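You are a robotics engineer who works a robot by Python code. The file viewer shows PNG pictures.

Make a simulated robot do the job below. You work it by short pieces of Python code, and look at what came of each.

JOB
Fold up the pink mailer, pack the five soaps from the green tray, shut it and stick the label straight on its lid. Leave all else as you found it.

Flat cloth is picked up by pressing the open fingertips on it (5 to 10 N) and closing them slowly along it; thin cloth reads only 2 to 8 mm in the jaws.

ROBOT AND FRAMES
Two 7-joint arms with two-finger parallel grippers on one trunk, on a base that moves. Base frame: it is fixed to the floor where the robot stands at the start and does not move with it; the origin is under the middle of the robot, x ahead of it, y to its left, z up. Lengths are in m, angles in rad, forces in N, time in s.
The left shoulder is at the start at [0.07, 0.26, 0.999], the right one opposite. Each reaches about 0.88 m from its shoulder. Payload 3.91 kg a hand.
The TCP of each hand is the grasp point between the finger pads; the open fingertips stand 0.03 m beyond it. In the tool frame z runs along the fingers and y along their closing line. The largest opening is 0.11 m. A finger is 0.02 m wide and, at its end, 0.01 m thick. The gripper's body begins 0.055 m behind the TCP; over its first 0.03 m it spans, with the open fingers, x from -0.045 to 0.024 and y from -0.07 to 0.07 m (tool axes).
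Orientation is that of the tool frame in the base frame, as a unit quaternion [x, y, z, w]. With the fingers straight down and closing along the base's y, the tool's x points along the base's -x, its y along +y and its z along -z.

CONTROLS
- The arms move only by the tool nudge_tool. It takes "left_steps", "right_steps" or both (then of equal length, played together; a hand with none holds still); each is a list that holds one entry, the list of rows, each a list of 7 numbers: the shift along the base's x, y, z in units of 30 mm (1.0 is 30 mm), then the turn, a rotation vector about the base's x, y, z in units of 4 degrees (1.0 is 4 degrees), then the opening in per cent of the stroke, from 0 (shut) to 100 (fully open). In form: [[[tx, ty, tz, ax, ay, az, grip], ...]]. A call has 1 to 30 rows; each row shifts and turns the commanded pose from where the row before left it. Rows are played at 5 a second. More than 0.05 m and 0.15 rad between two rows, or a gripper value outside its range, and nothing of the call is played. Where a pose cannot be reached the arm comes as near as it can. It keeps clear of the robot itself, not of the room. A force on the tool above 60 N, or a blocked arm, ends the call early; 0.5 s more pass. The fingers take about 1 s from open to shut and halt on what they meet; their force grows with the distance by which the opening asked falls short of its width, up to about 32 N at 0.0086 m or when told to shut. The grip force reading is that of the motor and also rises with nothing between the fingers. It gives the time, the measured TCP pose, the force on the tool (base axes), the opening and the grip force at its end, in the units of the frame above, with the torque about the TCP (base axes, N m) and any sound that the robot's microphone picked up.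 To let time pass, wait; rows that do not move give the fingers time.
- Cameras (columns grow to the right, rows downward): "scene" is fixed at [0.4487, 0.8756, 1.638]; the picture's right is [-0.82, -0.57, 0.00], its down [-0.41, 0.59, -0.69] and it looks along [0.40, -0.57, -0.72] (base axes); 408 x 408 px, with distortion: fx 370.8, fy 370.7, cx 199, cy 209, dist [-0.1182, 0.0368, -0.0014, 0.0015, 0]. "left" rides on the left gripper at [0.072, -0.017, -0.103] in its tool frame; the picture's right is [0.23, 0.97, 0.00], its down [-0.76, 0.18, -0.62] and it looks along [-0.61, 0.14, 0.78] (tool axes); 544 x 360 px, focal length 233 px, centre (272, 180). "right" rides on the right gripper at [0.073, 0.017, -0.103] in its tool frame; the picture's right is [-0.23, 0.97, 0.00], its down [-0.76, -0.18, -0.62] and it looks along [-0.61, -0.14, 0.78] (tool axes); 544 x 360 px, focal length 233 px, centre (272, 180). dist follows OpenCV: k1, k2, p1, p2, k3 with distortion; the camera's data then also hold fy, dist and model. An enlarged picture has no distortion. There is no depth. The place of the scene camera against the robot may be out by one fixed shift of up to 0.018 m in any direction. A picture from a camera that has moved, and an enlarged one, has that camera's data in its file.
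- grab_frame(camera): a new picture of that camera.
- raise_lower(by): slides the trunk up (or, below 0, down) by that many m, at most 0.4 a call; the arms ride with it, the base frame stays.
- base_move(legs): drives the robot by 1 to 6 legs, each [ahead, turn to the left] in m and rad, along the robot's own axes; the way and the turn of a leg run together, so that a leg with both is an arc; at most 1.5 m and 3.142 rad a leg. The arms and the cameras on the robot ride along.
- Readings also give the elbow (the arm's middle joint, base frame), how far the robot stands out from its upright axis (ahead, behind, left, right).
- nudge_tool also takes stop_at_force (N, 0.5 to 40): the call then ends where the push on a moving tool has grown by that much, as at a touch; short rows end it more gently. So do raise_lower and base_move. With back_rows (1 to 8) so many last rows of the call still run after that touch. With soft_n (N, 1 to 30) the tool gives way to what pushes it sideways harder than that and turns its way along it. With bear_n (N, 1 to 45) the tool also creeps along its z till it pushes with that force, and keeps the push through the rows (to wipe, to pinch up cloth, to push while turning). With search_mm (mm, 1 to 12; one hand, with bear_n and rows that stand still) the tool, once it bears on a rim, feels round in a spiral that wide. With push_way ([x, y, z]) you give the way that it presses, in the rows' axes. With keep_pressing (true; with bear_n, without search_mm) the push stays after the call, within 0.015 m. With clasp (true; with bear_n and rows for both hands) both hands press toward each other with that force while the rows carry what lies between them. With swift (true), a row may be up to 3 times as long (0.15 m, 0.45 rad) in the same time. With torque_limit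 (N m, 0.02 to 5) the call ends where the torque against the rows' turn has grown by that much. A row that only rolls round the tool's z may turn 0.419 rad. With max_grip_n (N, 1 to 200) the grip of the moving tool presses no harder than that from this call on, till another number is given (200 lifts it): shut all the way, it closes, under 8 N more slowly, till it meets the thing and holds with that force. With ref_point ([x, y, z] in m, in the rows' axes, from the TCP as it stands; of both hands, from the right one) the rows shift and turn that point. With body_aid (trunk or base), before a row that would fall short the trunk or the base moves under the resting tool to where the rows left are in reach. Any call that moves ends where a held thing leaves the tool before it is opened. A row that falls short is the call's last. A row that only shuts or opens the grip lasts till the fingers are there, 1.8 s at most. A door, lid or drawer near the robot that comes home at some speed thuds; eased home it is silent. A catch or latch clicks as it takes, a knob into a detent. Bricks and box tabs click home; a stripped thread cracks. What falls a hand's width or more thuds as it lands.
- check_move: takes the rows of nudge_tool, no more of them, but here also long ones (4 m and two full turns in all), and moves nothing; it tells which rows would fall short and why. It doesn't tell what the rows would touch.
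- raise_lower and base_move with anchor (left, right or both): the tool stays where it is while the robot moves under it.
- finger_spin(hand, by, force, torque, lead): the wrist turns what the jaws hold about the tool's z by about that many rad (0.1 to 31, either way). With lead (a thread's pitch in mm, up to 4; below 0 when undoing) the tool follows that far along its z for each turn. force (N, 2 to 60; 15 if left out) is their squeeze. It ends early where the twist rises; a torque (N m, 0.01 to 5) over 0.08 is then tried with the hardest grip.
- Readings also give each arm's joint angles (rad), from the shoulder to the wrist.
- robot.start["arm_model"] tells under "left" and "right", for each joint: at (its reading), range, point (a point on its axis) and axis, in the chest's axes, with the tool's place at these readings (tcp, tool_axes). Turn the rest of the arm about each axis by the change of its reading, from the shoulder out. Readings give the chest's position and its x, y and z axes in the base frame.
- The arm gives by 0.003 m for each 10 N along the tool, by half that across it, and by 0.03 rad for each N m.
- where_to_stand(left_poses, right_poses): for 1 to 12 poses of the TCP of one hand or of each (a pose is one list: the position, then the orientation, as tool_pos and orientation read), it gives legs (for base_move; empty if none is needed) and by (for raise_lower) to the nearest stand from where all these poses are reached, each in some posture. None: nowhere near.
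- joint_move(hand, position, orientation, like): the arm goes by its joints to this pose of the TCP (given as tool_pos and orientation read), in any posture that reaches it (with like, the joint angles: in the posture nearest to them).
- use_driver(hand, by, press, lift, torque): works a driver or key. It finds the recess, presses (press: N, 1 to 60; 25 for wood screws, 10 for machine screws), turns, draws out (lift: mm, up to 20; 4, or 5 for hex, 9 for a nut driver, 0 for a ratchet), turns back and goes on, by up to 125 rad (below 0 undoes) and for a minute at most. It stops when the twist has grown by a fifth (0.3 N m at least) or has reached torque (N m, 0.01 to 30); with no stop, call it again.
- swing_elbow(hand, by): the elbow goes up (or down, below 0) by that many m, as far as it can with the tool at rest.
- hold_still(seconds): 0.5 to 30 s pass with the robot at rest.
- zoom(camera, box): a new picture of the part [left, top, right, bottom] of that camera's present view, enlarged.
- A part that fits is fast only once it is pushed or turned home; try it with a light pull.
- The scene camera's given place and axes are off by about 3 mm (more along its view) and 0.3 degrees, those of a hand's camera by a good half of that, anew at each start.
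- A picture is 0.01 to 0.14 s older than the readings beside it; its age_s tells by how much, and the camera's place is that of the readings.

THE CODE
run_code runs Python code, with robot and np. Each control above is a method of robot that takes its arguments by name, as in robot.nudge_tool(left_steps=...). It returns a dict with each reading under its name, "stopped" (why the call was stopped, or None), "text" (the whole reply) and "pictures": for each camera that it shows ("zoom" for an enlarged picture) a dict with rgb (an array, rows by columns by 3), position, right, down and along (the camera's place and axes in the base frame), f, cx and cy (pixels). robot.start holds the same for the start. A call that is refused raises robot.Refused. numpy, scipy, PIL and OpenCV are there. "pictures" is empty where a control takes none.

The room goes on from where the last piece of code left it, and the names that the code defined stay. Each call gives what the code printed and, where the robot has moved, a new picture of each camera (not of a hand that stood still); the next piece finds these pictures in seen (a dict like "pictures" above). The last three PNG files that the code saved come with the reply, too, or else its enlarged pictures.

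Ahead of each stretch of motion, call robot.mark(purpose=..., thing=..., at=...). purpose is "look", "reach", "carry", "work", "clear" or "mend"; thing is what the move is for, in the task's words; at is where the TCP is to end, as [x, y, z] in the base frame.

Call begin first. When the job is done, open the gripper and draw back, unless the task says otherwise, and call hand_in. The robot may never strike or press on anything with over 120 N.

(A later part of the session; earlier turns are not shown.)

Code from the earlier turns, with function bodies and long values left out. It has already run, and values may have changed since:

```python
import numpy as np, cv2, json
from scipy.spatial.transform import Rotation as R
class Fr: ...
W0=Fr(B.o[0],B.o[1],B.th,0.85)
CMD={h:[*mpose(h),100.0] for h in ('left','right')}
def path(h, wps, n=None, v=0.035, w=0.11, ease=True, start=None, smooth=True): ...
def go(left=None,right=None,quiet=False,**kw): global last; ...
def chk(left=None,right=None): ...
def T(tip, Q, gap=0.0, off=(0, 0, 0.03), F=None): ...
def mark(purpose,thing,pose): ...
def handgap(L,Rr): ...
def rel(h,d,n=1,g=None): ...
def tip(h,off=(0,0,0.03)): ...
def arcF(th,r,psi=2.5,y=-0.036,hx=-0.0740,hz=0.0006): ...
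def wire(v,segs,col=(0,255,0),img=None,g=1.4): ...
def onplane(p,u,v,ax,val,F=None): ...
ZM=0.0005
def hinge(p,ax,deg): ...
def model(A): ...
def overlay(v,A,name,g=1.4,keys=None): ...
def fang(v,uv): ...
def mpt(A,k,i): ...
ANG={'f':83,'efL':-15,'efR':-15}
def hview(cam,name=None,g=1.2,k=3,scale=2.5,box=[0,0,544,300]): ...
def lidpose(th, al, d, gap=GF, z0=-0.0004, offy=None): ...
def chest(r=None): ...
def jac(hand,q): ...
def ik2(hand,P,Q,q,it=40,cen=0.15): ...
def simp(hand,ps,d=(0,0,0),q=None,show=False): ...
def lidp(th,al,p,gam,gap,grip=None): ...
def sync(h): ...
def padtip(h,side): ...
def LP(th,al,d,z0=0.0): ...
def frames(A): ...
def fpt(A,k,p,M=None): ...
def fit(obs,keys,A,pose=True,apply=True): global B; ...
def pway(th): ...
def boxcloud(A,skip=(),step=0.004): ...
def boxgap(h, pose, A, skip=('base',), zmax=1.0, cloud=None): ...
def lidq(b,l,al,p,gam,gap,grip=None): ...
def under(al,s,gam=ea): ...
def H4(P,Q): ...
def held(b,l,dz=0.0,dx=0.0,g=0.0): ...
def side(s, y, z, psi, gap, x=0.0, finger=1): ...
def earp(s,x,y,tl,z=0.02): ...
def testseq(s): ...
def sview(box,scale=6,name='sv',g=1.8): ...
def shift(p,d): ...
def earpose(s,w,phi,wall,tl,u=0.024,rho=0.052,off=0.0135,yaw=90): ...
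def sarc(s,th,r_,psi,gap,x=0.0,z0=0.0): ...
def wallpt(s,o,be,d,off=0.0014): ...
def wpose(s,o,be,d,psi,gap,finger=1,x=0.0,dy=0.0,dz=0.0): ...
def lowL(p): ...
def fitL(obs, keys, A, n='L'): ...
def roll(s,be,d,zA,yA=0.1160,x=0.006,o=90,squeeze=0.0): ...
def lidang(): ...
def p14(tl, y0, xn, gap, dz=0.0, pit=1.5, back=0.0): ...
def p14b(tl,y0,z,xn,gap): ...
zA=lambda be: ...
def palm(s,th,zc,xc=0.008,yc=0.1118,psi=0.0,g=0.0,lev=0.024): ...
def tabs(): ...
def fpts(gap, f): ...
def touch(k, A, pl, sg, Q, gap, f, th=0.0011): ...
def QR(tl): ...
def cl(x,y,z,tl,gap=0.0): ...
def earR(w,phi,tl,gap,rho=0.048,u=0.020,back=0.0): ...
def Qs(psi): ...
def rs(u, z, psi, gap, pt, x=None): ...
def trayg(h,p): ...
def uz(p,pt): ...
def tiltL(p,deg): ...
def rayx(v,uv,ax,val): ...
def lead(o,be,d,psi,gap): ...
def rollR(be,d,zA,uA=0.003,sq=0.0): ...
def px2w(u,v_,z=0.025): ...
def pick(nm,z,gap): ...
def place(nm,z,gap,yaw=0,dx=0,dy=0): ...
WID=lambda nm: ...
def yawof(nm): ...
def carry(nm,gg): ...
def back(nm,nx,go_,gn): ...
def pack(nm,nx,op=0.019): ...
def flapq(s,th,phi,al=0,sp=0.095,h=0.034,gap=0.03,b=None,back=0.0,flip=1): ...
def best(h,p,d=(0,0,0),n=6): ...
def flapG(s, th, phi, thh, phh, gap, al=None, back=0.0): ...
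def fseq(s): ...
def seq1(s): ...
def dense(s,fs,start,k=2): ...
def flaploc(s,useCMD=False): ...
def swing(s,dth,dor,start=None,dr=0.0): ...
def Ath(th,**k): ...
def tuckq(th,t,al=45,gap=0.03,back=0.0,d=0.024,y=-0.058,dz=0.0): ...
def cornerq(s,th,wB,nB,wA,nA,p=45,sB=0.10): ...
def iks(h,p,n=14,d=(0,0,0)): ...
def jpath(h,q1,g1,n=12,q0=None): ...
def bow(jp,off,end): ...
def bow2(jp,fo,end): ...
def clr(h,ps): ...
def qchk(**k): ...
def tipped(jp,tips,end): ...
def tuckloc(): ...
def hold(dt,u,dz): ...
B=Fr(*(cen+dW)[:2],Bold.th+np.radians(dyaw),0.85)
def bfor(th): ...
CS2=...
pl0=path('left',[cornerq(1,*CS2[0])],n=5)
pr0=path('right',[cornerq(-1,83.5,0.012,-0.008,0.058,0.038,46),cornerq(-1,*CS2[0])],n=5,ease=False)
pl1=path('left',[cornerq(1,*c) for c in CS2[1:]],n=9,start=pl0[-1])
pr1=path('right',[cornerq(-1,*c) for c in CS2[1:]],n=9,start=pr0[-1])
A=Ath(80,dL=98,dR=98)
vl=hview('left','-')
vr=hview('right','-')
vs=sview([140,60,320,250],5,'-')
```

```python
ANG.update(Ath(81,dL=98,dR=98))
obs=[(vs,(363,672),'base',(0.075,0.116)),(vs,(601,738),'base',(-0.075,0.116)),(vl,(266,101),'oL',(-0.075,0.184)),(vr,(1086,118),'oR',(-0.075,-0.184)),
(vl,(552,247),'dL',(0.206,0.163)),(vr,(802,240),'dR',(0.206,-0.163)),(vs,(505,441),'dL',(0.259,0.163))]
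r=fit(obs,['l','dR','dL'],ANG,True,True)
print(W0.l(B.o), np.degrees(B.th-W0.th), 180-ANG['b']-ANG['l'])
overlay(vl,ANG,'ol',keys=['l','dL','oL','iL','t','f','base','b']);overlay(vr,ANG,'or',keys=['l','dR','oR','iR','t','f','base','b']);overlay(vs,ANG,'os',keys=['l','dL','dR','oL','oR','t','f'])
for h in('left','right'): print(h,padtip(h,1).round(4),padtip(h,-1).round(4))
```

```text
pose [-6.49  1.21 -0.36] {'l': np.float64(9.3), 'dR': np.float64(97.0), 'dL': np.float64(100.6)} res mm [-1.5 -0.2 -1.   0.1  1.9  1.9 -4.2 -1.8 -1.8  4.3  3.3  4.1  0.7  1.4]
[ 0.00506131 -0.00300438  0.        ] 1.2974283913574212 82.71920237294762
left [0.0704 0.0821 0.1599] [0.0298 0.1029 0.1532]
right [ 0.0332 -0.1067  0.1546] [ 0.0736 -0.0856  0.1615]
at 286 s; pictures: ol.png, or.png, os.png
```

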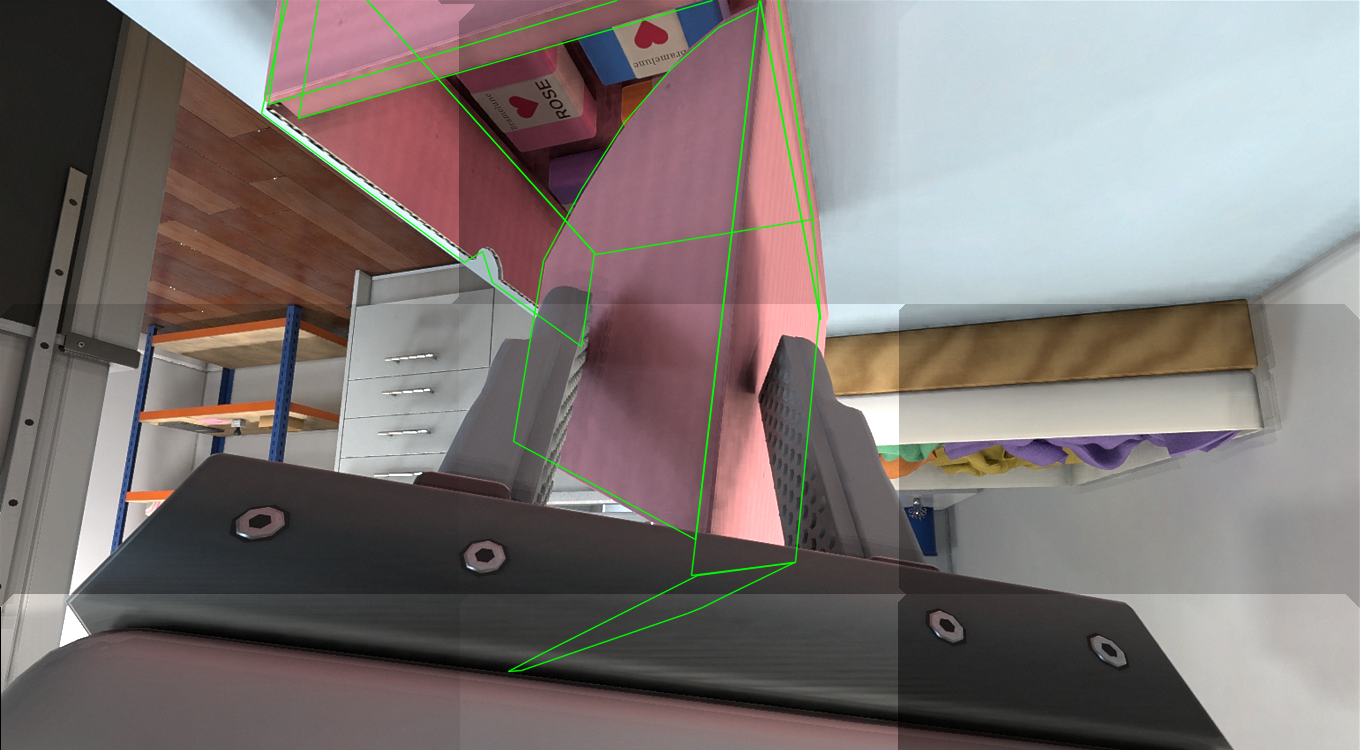

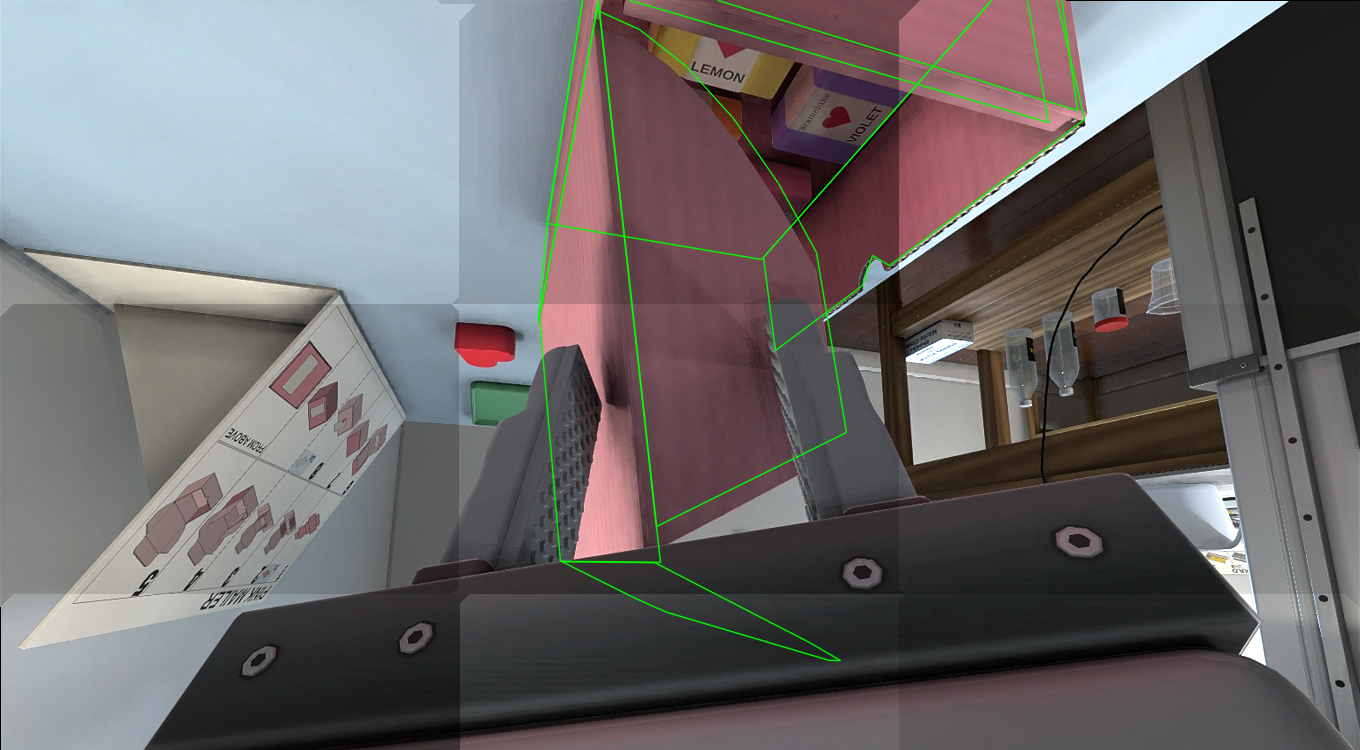

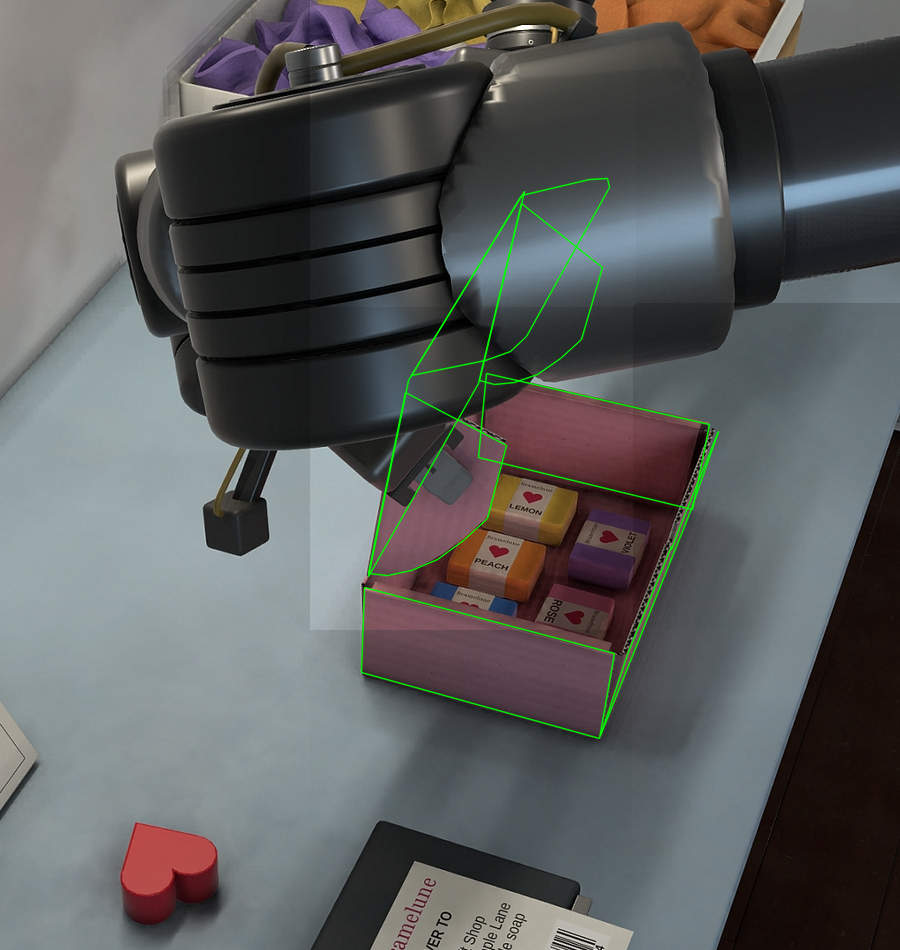

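```python
C3=[(78,-0.026,-0.0012,-0.005,0.040,45,0.098),(70,-0.026,-0.0012,-0.005,0.040,45,0.095),(63,-0.026,-0.0012,-0.005,0.040,45,0.093)]
pl=path('left',[cornerq(1,*c) for c in C3],n=9); pr=path('right',[cornerq(-1,*c) for c in C3],n=9)
t=qchk(left=pl,right=pr);print(t)
if t.startswith('every'):
    mark('work','mailer lid: swing it down with the flaps held in',pl[-1])
    r=go(left=pl,right=pr)
    A=Ath(63,dL=98,dR=98)
    vl=hview('left','-');vr=hview('right','-');vs=sview([140,60,320,250],5,'-')
    overlay(vl,A,'ol',keys=['l','dL','oL','iL','t','f','base','b']);overlay(vr,A,'or',keys=['l','dR','oR','iR','t','f','base','b']);overlay(vs,A,'os',keys=['l','dL','dR','oL','oR','t','f'])
```

```text
every row is in reach
L tcp [0.0211 0.114  0.1614] err mm [-0.9  0.3  0.4] rot err [ 0.1  0.3 -0.3] F [1.  0.3 1.2] T [ 0.    0.01 -0.02] gap 0.0462 1.2 q [ 1.37  0.69 -2.01  1.89 -0.43 -0.04  0.42]
R tcp [ 0.0214 -0.1135  0.1623] err mm [-0.6  0.2  1.3] rot err [-0.3  0.  -0.1] F [ 1.5 -1.2  1.5] T [ 0.01 -0.01 -0.01] gap 0.0464 1.4 q [ 1.08  0.68 -1.5   1.82 -0.82 -0.08  0.27]
   None ['t: 288.0', "left joints allow a turn about the tool's z of: [3.491, -2.618]", "right joints allow a turn about the tool's z of: [2.793, -3.491]", 'stops so far: 1, the hardest at 62 N']
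at 288 s; pictures: scene, right, left, ol.png, or.png, os.png
```

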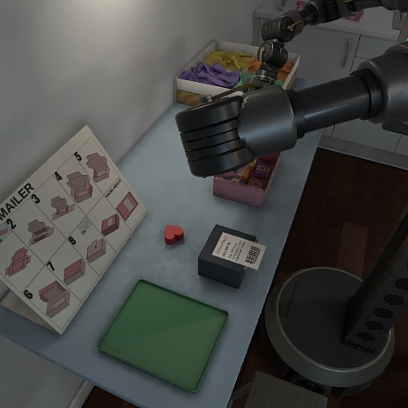

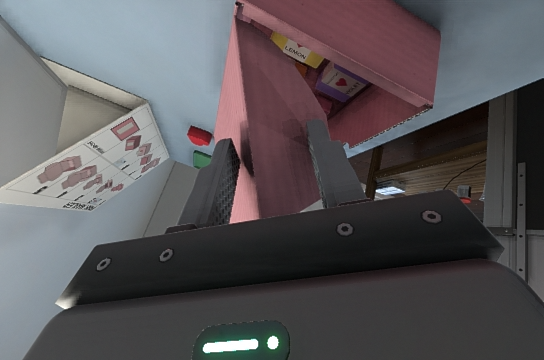

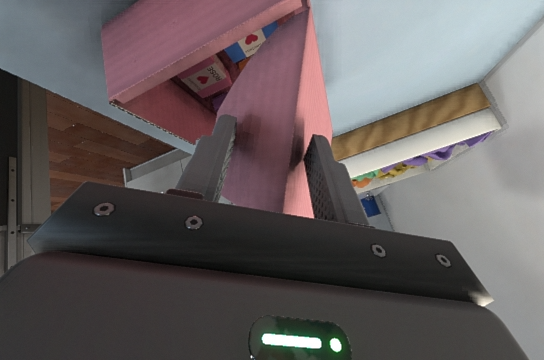

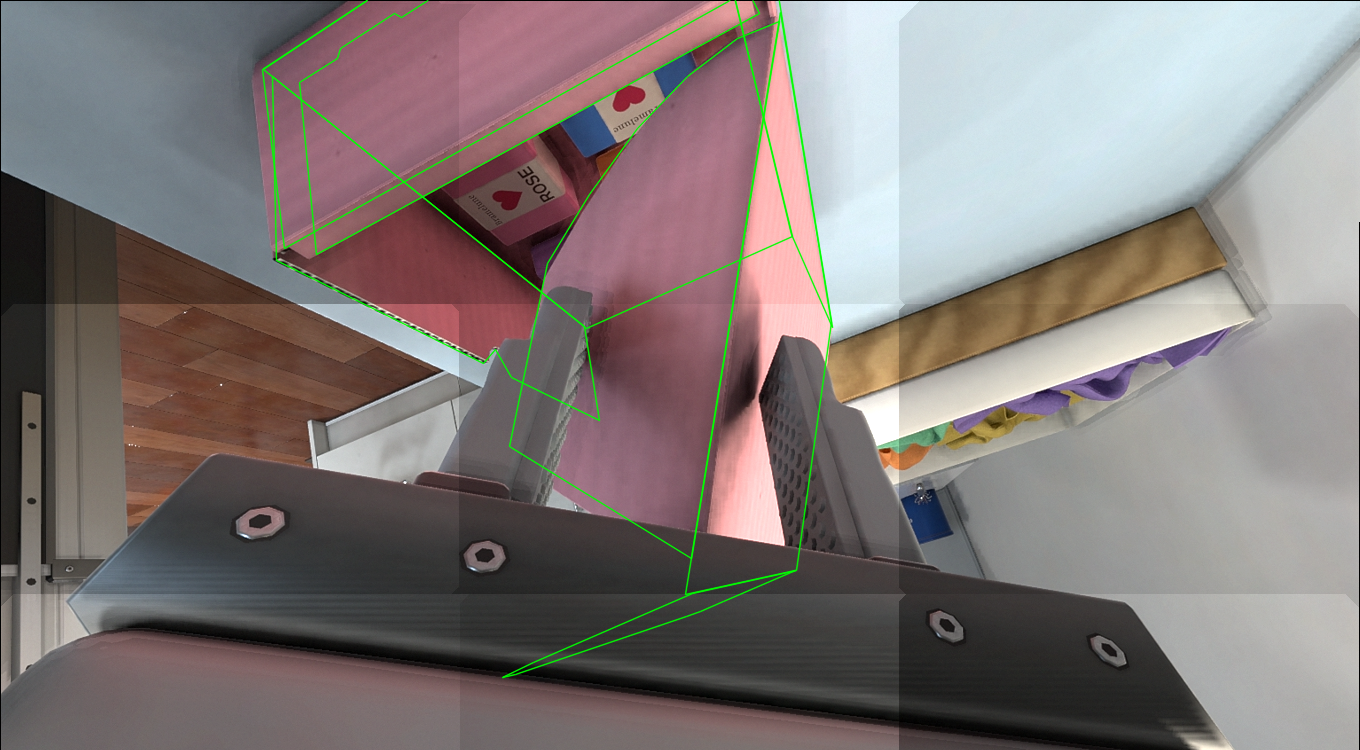

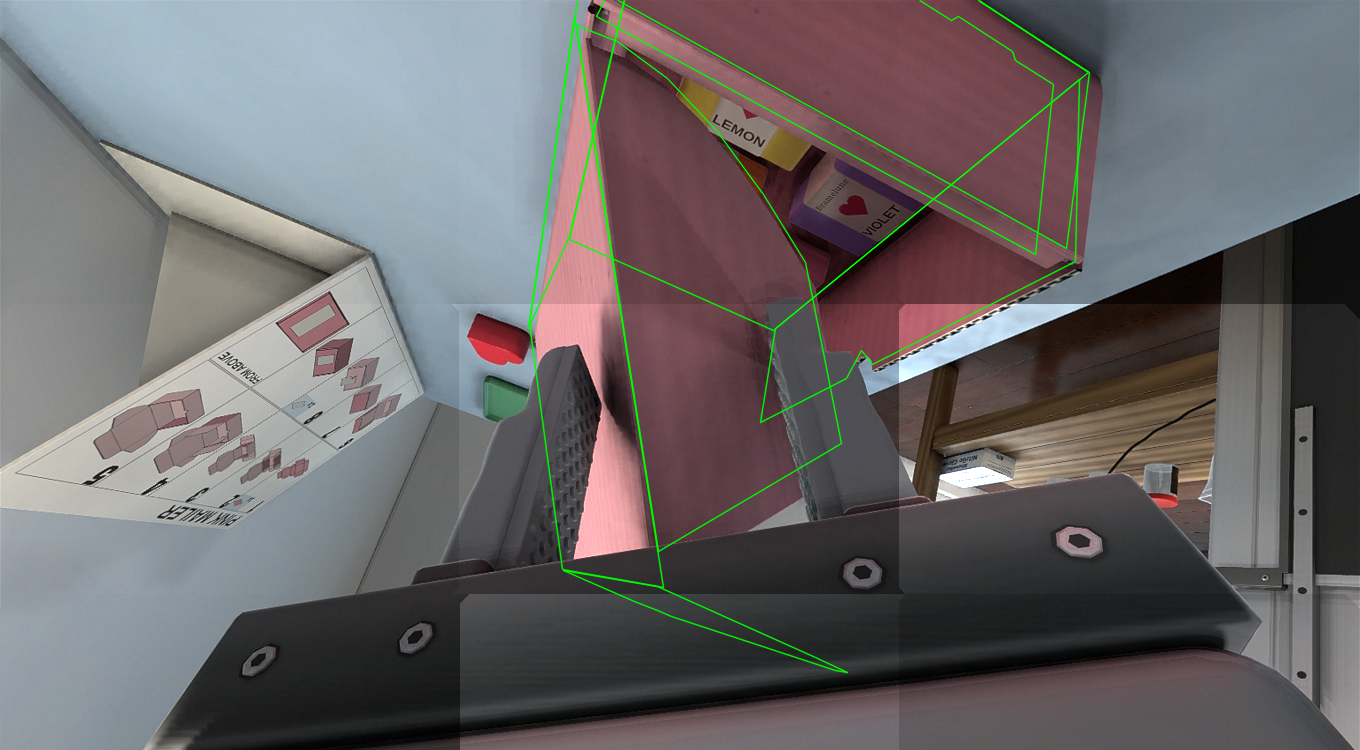

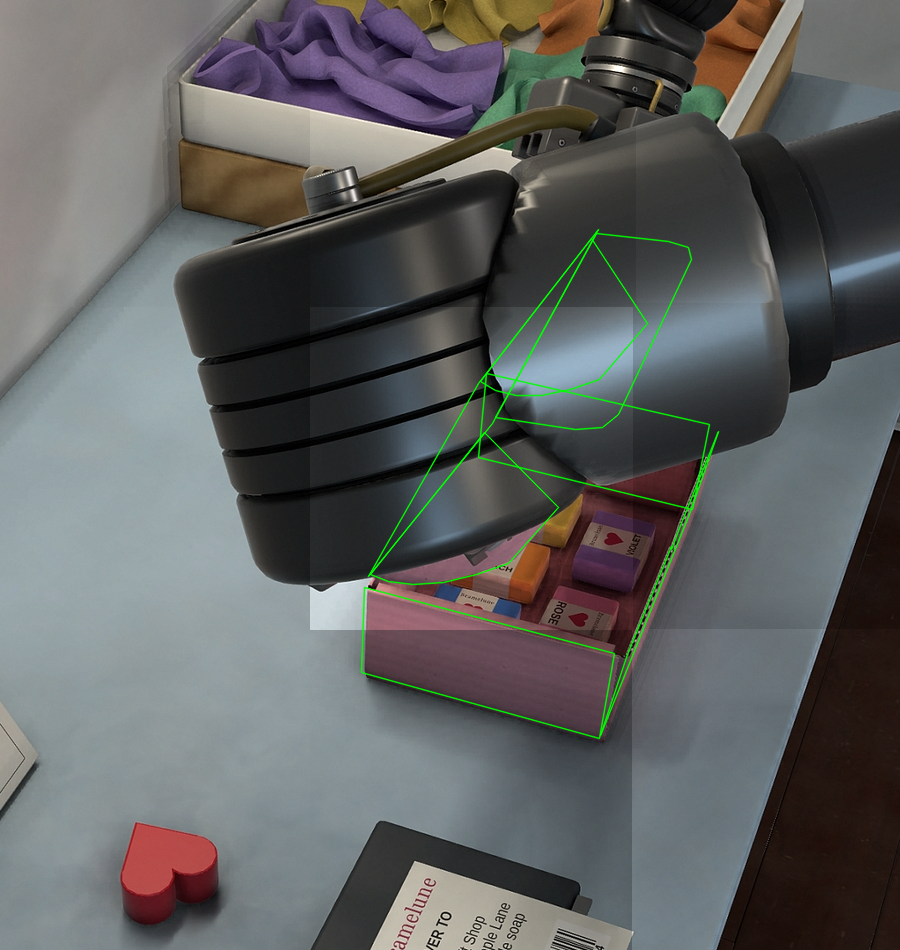

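```python
B=Fr(*B.w([-0.0025,0,0])[:2],B.th,0.85)
C4=[(55,-0.026,-0.0012,-0.005,0.040,45,0.094),(46,-0.026,-0.0012,-0.005,0.040,45,0.096),(38,-0.026,-0.0012,-0.005,0.040,45,0.097)]
pl=path('left',[cornerq(1,*c) for c in C4],n=10); pr=path('right',[cornerq(-1,*c) for c in C4],n=10)
cl=boxcloud(Ath(38,dL=98,dR=98),('base','l','dL','dR'))
print(boxgap('left',pl[-1],ANG,cloud=cl),boxgap('right',pr[-1],ANG,cloud=cl),handgap(pl[-1],pr[-1]))
t=qchk(left=pl,right=pr);print(t)
if t.startswith('every'):
    mark('work','mailer lid: swing it down until the flaps are inside the walls',pl[-1])
    r=go(left=pl,right=pr)
    A=Ath(38,dL=98,dR=98)
    vl=hview('left','-');vr=hview('right','-');vs=sview([140,60,320,250],5,'-')
    overlay(vl,A,'ol',keys=['l','dL','oL','iL','t','f','base','b']);overlay(vr,A,'or',keys=['l','dR','oR','iR','t','f','base','b']);overlay(vs,A,'os',keys=['l','dL','dR','oL','oR','t','f'])
```

```text
(17, 4) (17, 0) 0.1472178140635659
every row is in reach
L tcp [-0.0157  0.1138  0.1326] err mm [0.2 0.1 0.9] rot err [ 0.2  0.2 -0.1] F [-0.3  0.3  2.3] T [-0.06 -0.04  0.04] gap 0.0467 1.3 q [ 1.11  0.77 -2.04  2.08 -0.   -0.54 -0.17]
R tcp [-0.0144 -0.1142  0.1337] err mm [ 1.5 -0.5  2. ] rot err [-0.6 -0.2  0.1] F [-0.4 -0.5 -0.3] T [ 0.01 -0.02 -0.01] gap 0.0463 0.2 q [ 0.79  0.79 -1.51  2.04 -0.36 -0.5  -0.27]
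   None ['t: 290.5', "left joints allow a turn about the tool's z of: [2.967, -3.142]", "right joints allow a turn about the tool's z of: [3.316, -2.793]", 'stops so far: 1, the hardest at 62 N']
at 291 s; pictures: scene, right, left, ol.png, or.png, os.png
```

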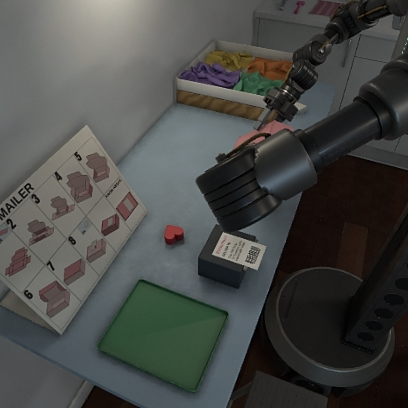

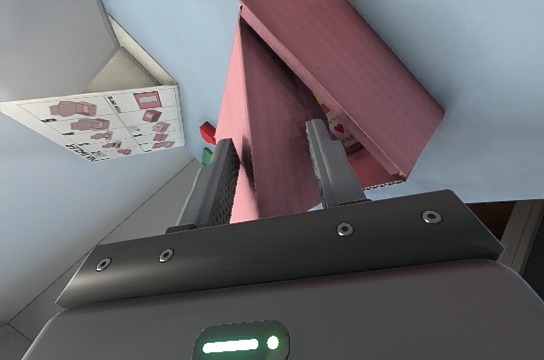

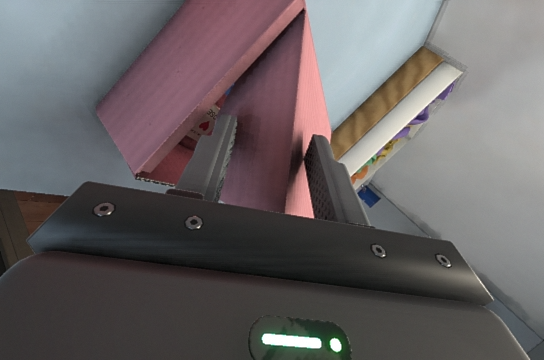

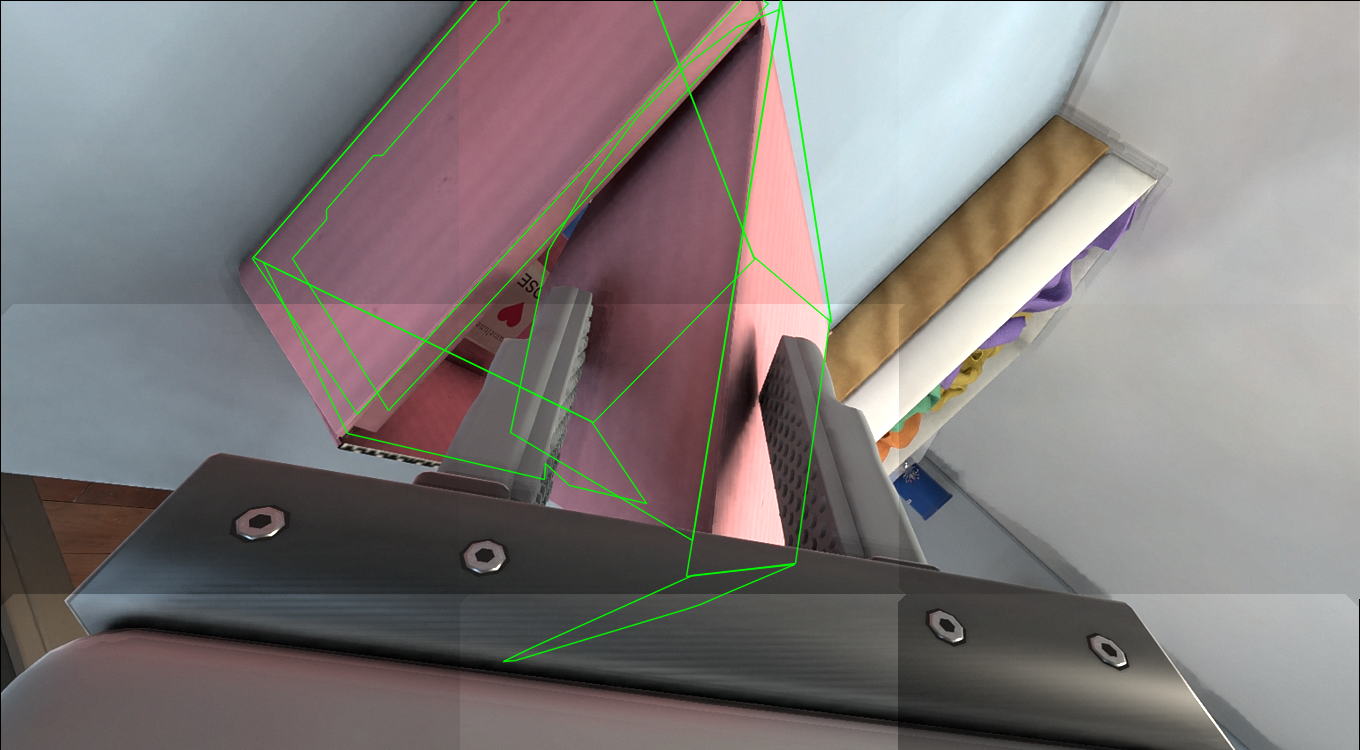

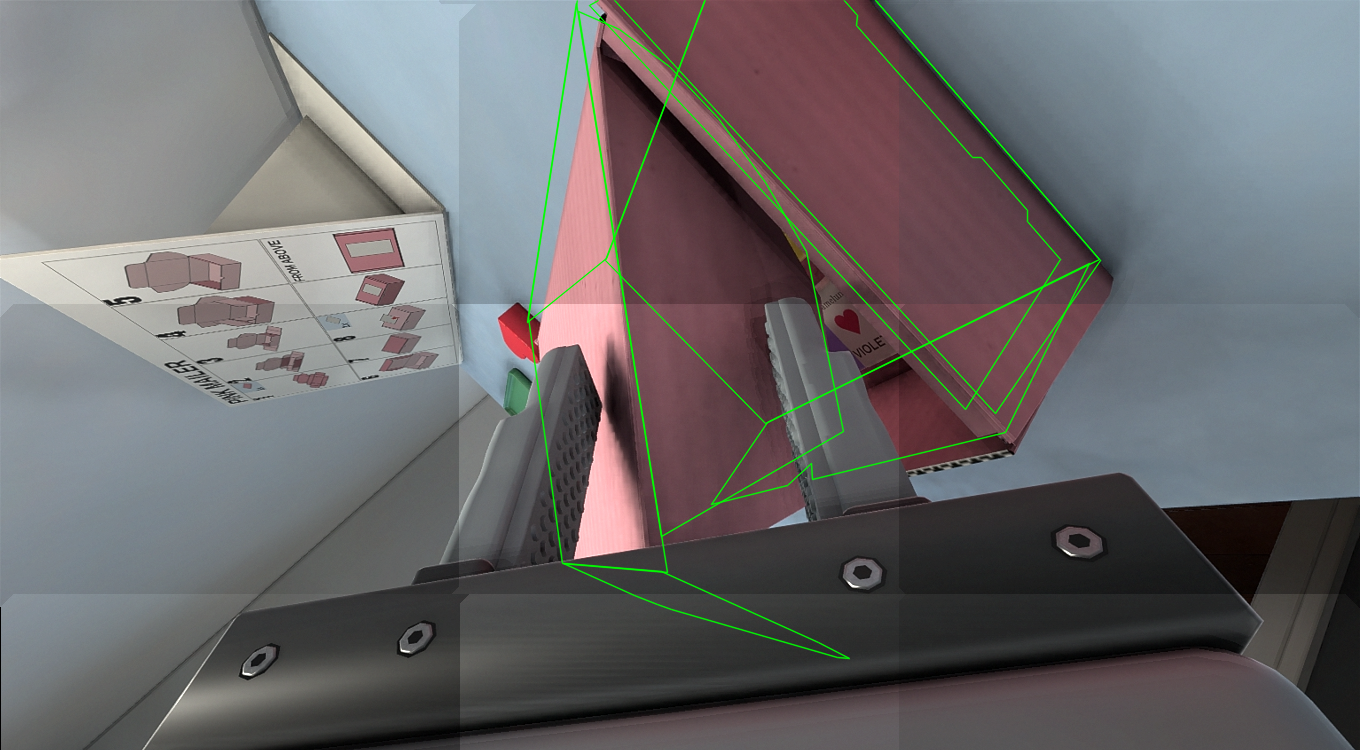

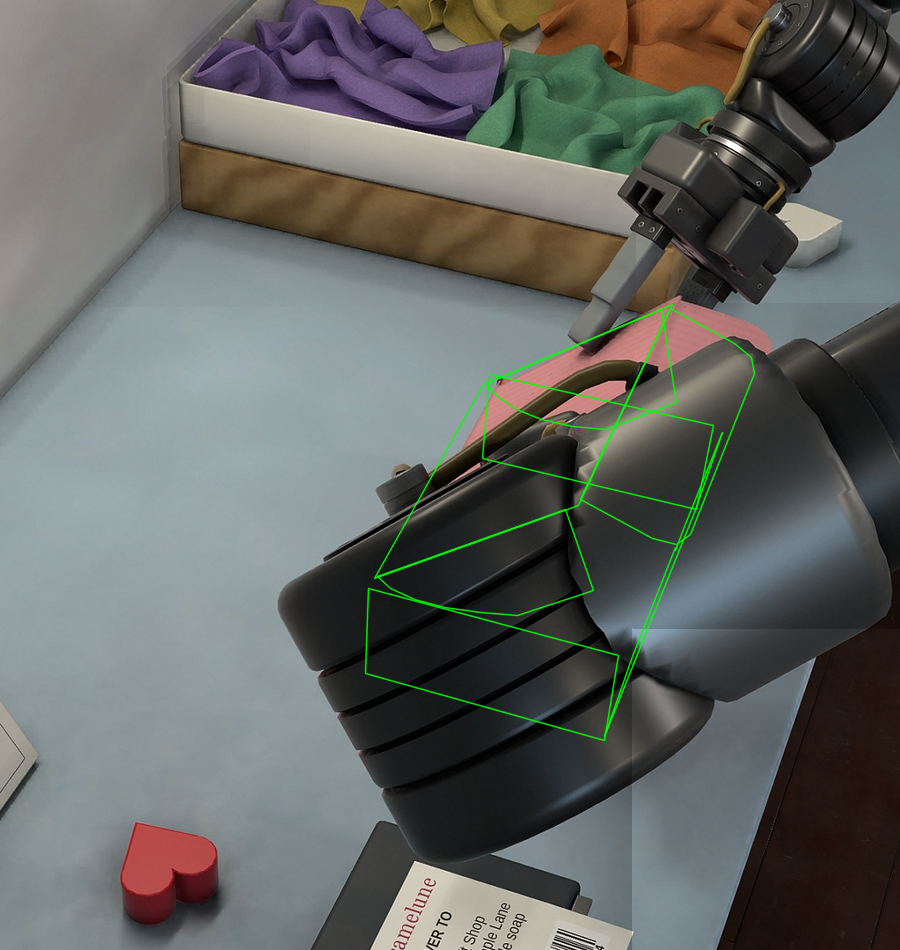

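```python
ANG.update(Ath(41,dL=98,dR=98))
obs=[(vl,(241,272),'base',(-0.075,0.116,0)),(vl,(337,441),'oL',(-0.075,0.184,0)),(vr,(1113,281),'base',(-0.075,-0.116,0)),(vr,(1018,448),'oR',(-0.075,-0.184,0)),(vr,(605,13),'oR',(0.075,-0.184,0)),
(vs,(679,297),'l',(0.287,-0.104,0))]
r=fit(obs,['l'],ANG,True,True)
print(W0.l(B.o), np.degrees(B.th-W0.th), 180-ANG['b']-ANG['l'], ZM)
overlay(vl,ANG,'ol',keys=['l','dL','oL','iL','t','f','base','b']);overlay(vr,ANG,'or',keys=['l','dR','oR','iR','t','f','base','b']);overlay(vs,ANG,'os',keys=['l','dL','dR','oL','oR','t','f'])
for h in('left','right'): print(h,padtip(h,1).round(4),padtip(h,-1).round(4))
```

```text
pose [-8.66  0.8  -0.4 ] {'l': np.float64(49.8)} res mm [-4.2  0.2 -1.5 -1.9  1.9  0.3 -0.6 -2.4  1.4 -4.1  0.4 -0.3]
[-0.00611257 -0.00245256  0.        ] 0.9019358714212671 41.24840157755194 0.0005
left [0.0159 0.0836 0.1281] [-0.01    0.1048  0.0955]
right [-0.0068 -0.1071  0.0967] [ 0.0183 -0.0855  0.1291]
at 291 s; pictures: ol.png, or.png, os.png
```

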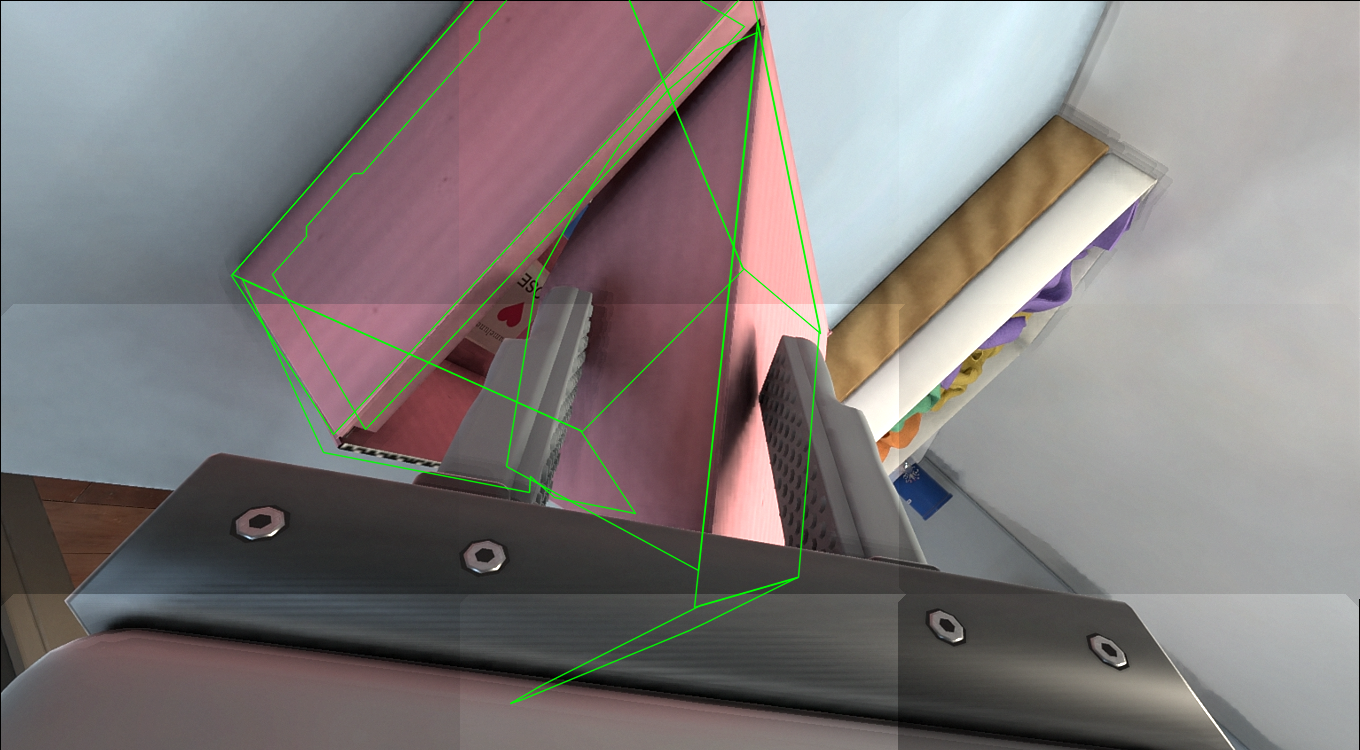

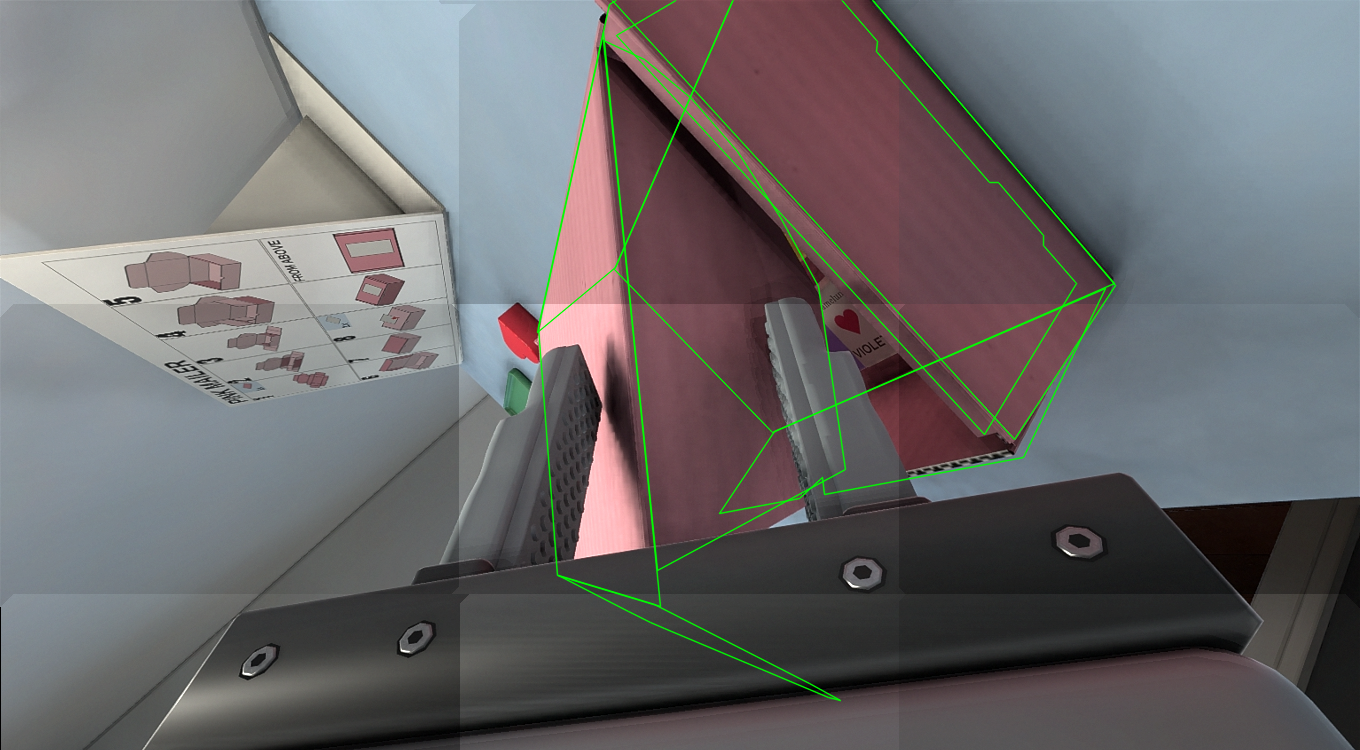

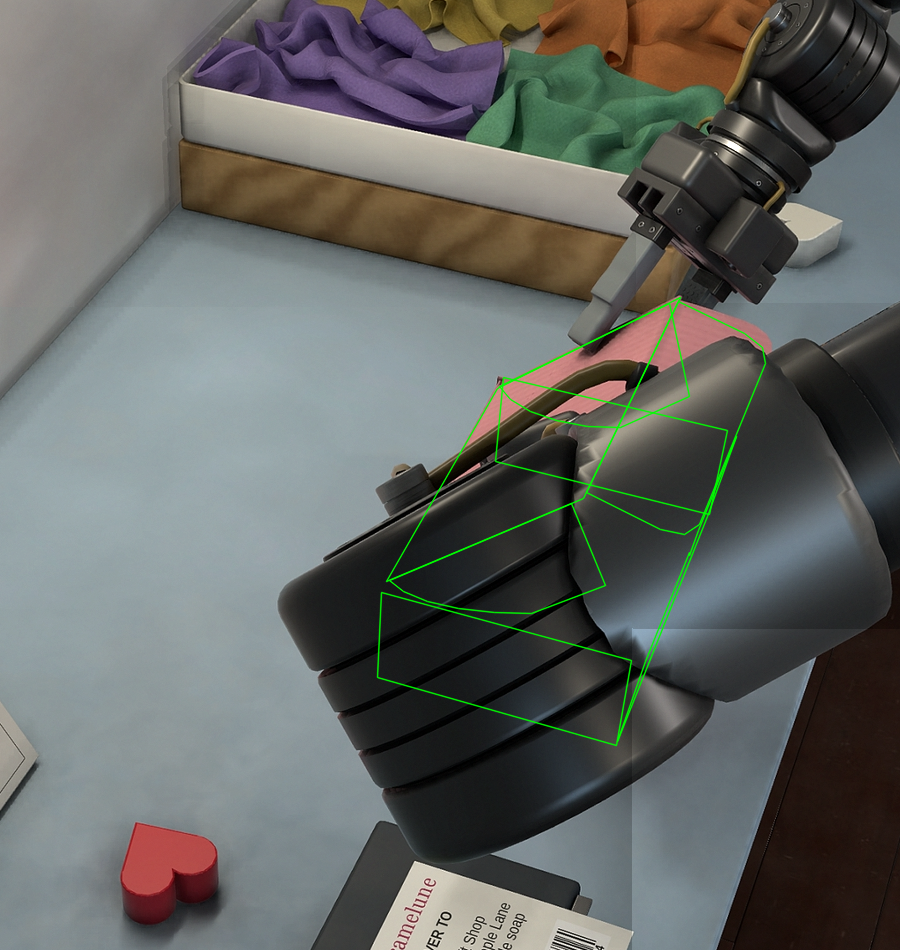

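```python
ANG['f']=86.5
def tq(th,t,sB=0.12,dA=0.04,y=-0.01,lean=20,up=0.0,og=0.0,e=0.0012):
    A=Ath(th,t=t,dL=88,dR=88);M=frames(A)
    pB=(M['l']@np.r_[0.1425+sB,y,ZM-e,1])[:3];pA=(M['t']@np.r_[0.287+dA,y,ZM-e,1])[:3]
    c=pA-pB;gap=np.linalg.norm(c);c/=gap;d0=np.array([-c[2],0,c[0]]);d0=d0 if d0[2]<0 else -d0
    l=np.radians(lean);Y=np.array([0,1.,0]);zt=d0*np.cos(l)+Y*np.sin(l);xt=-(Y*np.cos(l)-d0*np.sin(l));Q=np.c_[xt,np.cross(zt,xt),zt]
    return T((pA+pB)/2-d0*up,Q,gap+og,(0.01,0,0.03)),A,np.degrees(np.arctan2(d0[0],-d0[2])),gap
for lean in (0,15,30):
    print('lean',lean)
    ps=[]
    for th,t in((31,57),(30,70),(29,85),(28,102),(21,102)):
        p,A,tl,g=tq(th,t,lean=lean);ps.append(p)
        print(th,t,round(tl,1),round(g,4),boxgap('right',p,A),boxgap('right',p,A,zmax=0),boxgap('right',p,A,cloud=boxcloud(A,('base','l','t'))),'tip',fpt(A,'t',(0.349,0,ZM)).round(4), round(np.degrees(R.from_matrix(p[1]@CMD['right'][1].T).magnitude())))
    pp=path('right',ps);print(qchk(right=pp),simp('right',pp))
print(fpt(ANG,'f',(-0.143,0.05,ZM)))
```

```text
lean 0
31 57 4.8 0.0583 (1, 0) (60, 6) (58, 0) tip [-0.1039  0.      0.1157] 62
30 70 14.3 0.0549 (1, 0) (57, 6) (46, 0) tip [-0.0969  0.      0.1009] 57
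29 85 25.5 0.0503 (1, 0) (53, 6) (33, 0) tip [-0.0854  0.      0.0871] 53
28 102 38.8 0.0441 (1, 0) (49, 6) (24, 0) tip [-0.069   0.      0.0767] 51
21 102 45.8 0.0441 (1, 0) (49, 6) (7, 0) tip [-0.0689  0.      0.059 ] 52
right hand would fall short: row 16, 17, 18 (row 16: joint 2, 5 at its end (1 is at the shoulder); short by 0.005 m and 0.105 rad; another posture of the arm reaches the last pose; with body_aid the robot looks for a place from which the rows are in reach) (np.float64(0.0477), np.float64(0.0), array([ 1.32179825, -0.40143   , -2.4134715 ,  1.84797534, -1.46608   ,
       -0.95961764,  2.53385608]))
lean 15
31 57 4.8 0.0583 (2, 0) (57, 6) (58, 0) tip [-0.1039  0.      0.1157] 56
30 70 14.3 0.0549 (2, 0) (53, 6) (46, 0) tip [-0.0969  0.      0.1009] 50
29 85 25.5 0.0503 (2, 4) (49, 6) (33, 0) tip [-0.0854  0.      0.0871] 44
28 102 38.8 0.0441 (1, 4) (46, 6) (24, 0) tip [-0.069   0.      0.0767] 40
21 102 45.8 0.0441 (1, 4) (46, 6) (7, 0) tip [-0.0689  0.      0.059 ] 40
right hand would fall short: row 16, 17 (row 16: joint 2, 5 at its end (1 is at the shoulder); short by 0.012 m and 0.087 rad; another posture of the arm reaches the last pose; with body_aid the robot looks for a place from which the rows are in reach) (np.float64(0.0238), np.float64(0.0), array([ 1.31435462, -0.40143   , -2.53004218,  1.97715597, -1.46608   ,
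       -1.23325213,  2.66664691]))
lean 30
31 57 4.8 0.0583 (2, 0) (49, 6) (58, 0) tip [-0.1039  0.      0.1157] 53
30 70 14.3 0.0549 (2, 0) (46, 6) (46, 0) tip [-0.0969  0.      0.1009] 46
29 85 25.5 0.0503 (2, 0) (42, 6) (33, 0) tip [-0.0854  0.      0.0871] 38
28 102 38.8 0.0441 (2, 0) (38, 6) (24, 0) tip [-0.069   0.      0.0767] 32
21 102 45.8 0.0441 (2, 0) (38, 6) (7, 0) tip [-0.0689  0.      0.059 ] 31
every row is in reach (np.float64(0.0), np.float64(0.345), array([ 0.33579191,  0.46664765, -1.55612894,  2.0944925 ,  0.6558603 ,
       -0.92956782, -0.82505318]))
[-0.07868182  0.05        0.06887223]
at 291 s; pictures: scene
```

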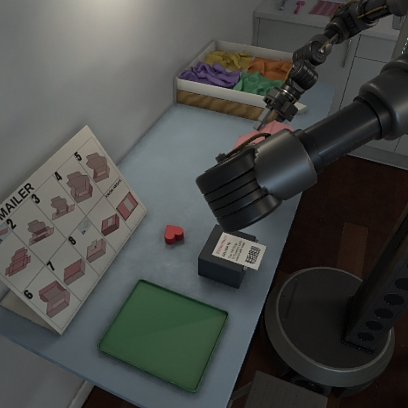

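```python
C5=[(36,-0.026,-0.0012,-0.005,0.040,45,0.100),(31,-0.018,-0.0012,0.005,0.040,45,0.108)]
pl=path('left',[cornerq(1,*c) for c in C5],n=6); pr=path('right',[cornerq(-1,*c) for c in C5],n=6)
A31=Ath(31,t=57,dL=87,dR=87)
cl=boxcloud(A31,('base','l','dL','dR'))
print([boxgap('left',p,ANG,cloud=cl) for p in pl],[boxgap('right',p,ANG,cloud=cl) for p in pr])
cloud=boxcloud(A31,('base',))
W=[shift(pr[-1],(-0.006,-0.014,0.012)),tq(31,57,y=-0.122,up=0.012,lean=38)[0],tq(31,57,y=-0.06,up=0.013,lean=33)[0],tq(31,57,y=-0.01,up=0.005,lean=30)[0]]
pr2=path('right',W,start=pr[-1],v=0.025)
print(len(pr2),[boxgap('right',p,ANG,cloud=cloud) for p in pr2])
print(min(handgap(pl[-1],p) for p in pr2))
print(qchk(left=pl+[pl[-1]]*len(pr2),right=pr+pr2))
```

```text
[(16, 4), (15, 4), (14, 4), (14, 4), (13, 4), (13, 4)] [(16, 0), (15, 0), (14, 0), (14, 0), (13, 0), (13, 0)]
17 [(6, 4), (12, 4), (16, 4), (19, 0), (21, 0), (19, 0), (16, 0), (16, 0), (17, 0), (20, 0), (19, 4), (14, 4), (12, 4), (12, 4), (10, 4), (7, 4), (6, 4)]
0.07546434534293119
every row is in reach
at 291 s; pictures: scene
```

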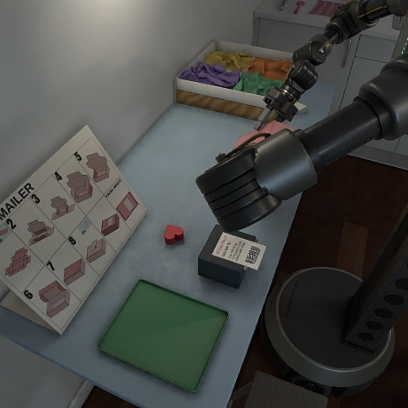

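```python
mark('work','mailer lid: lower it and let the flaps rest inside the walls',pl[-1])
r=go(left=pl,right=pr)
def look3(A,kl=('l','dL','oL','iL','t','f','base','b'),kr=('l','dR','oR','iR','t','f','base','b'),ks=('l','dL','dR','oL','oR','t','f'),box=[140,60,320,250]):
    global vl,vr,vs
    vl=hview('left','-');vr=hview('right','-');vs=sview(box,5,'-')
    overlay(vl,A,'ol',keys=list(kl));overlay(vr,A,'or',keys=list(kr));overlay(vs,A,'os',keys=list(ks))
look3(A31)
```

```text
L tcp [-0.0321  0.1215  0.1262] err mm [-0.2 -0.7 -0.4] rot err [0.2 0.4 0.2] F [ 0.9 -0.   1.6] T [-0.01 -0.01  0.02] gap 0.0471 1.1 q [ 0.99  0.82 -2.04  2.13  0.18 -0.62 -0.47]
R tcp [-0.0307 -0.1206  0.1276] err mm [1.2 1.6 1. ] rot err [-0.1  0.  -0.3] F [0.3 0.3 1.9] T [ 0.05 -0.01 -0.02] gap 0.047 1.0 q [ 0.69  0.83 -1.55  2.11 -0.15 -0.59 -0.52]
   None ['t: 292.2', "left joints allow a turn about the tool's z of: [2.618, -3.491]", "right joints allow a turn about the tool's z of: [3.491, -2.443]", 'stops so far: 1, the hardest at 62 N']
at 292 s; pictures: scene, right, left, ol.png, or.png, os.png
```

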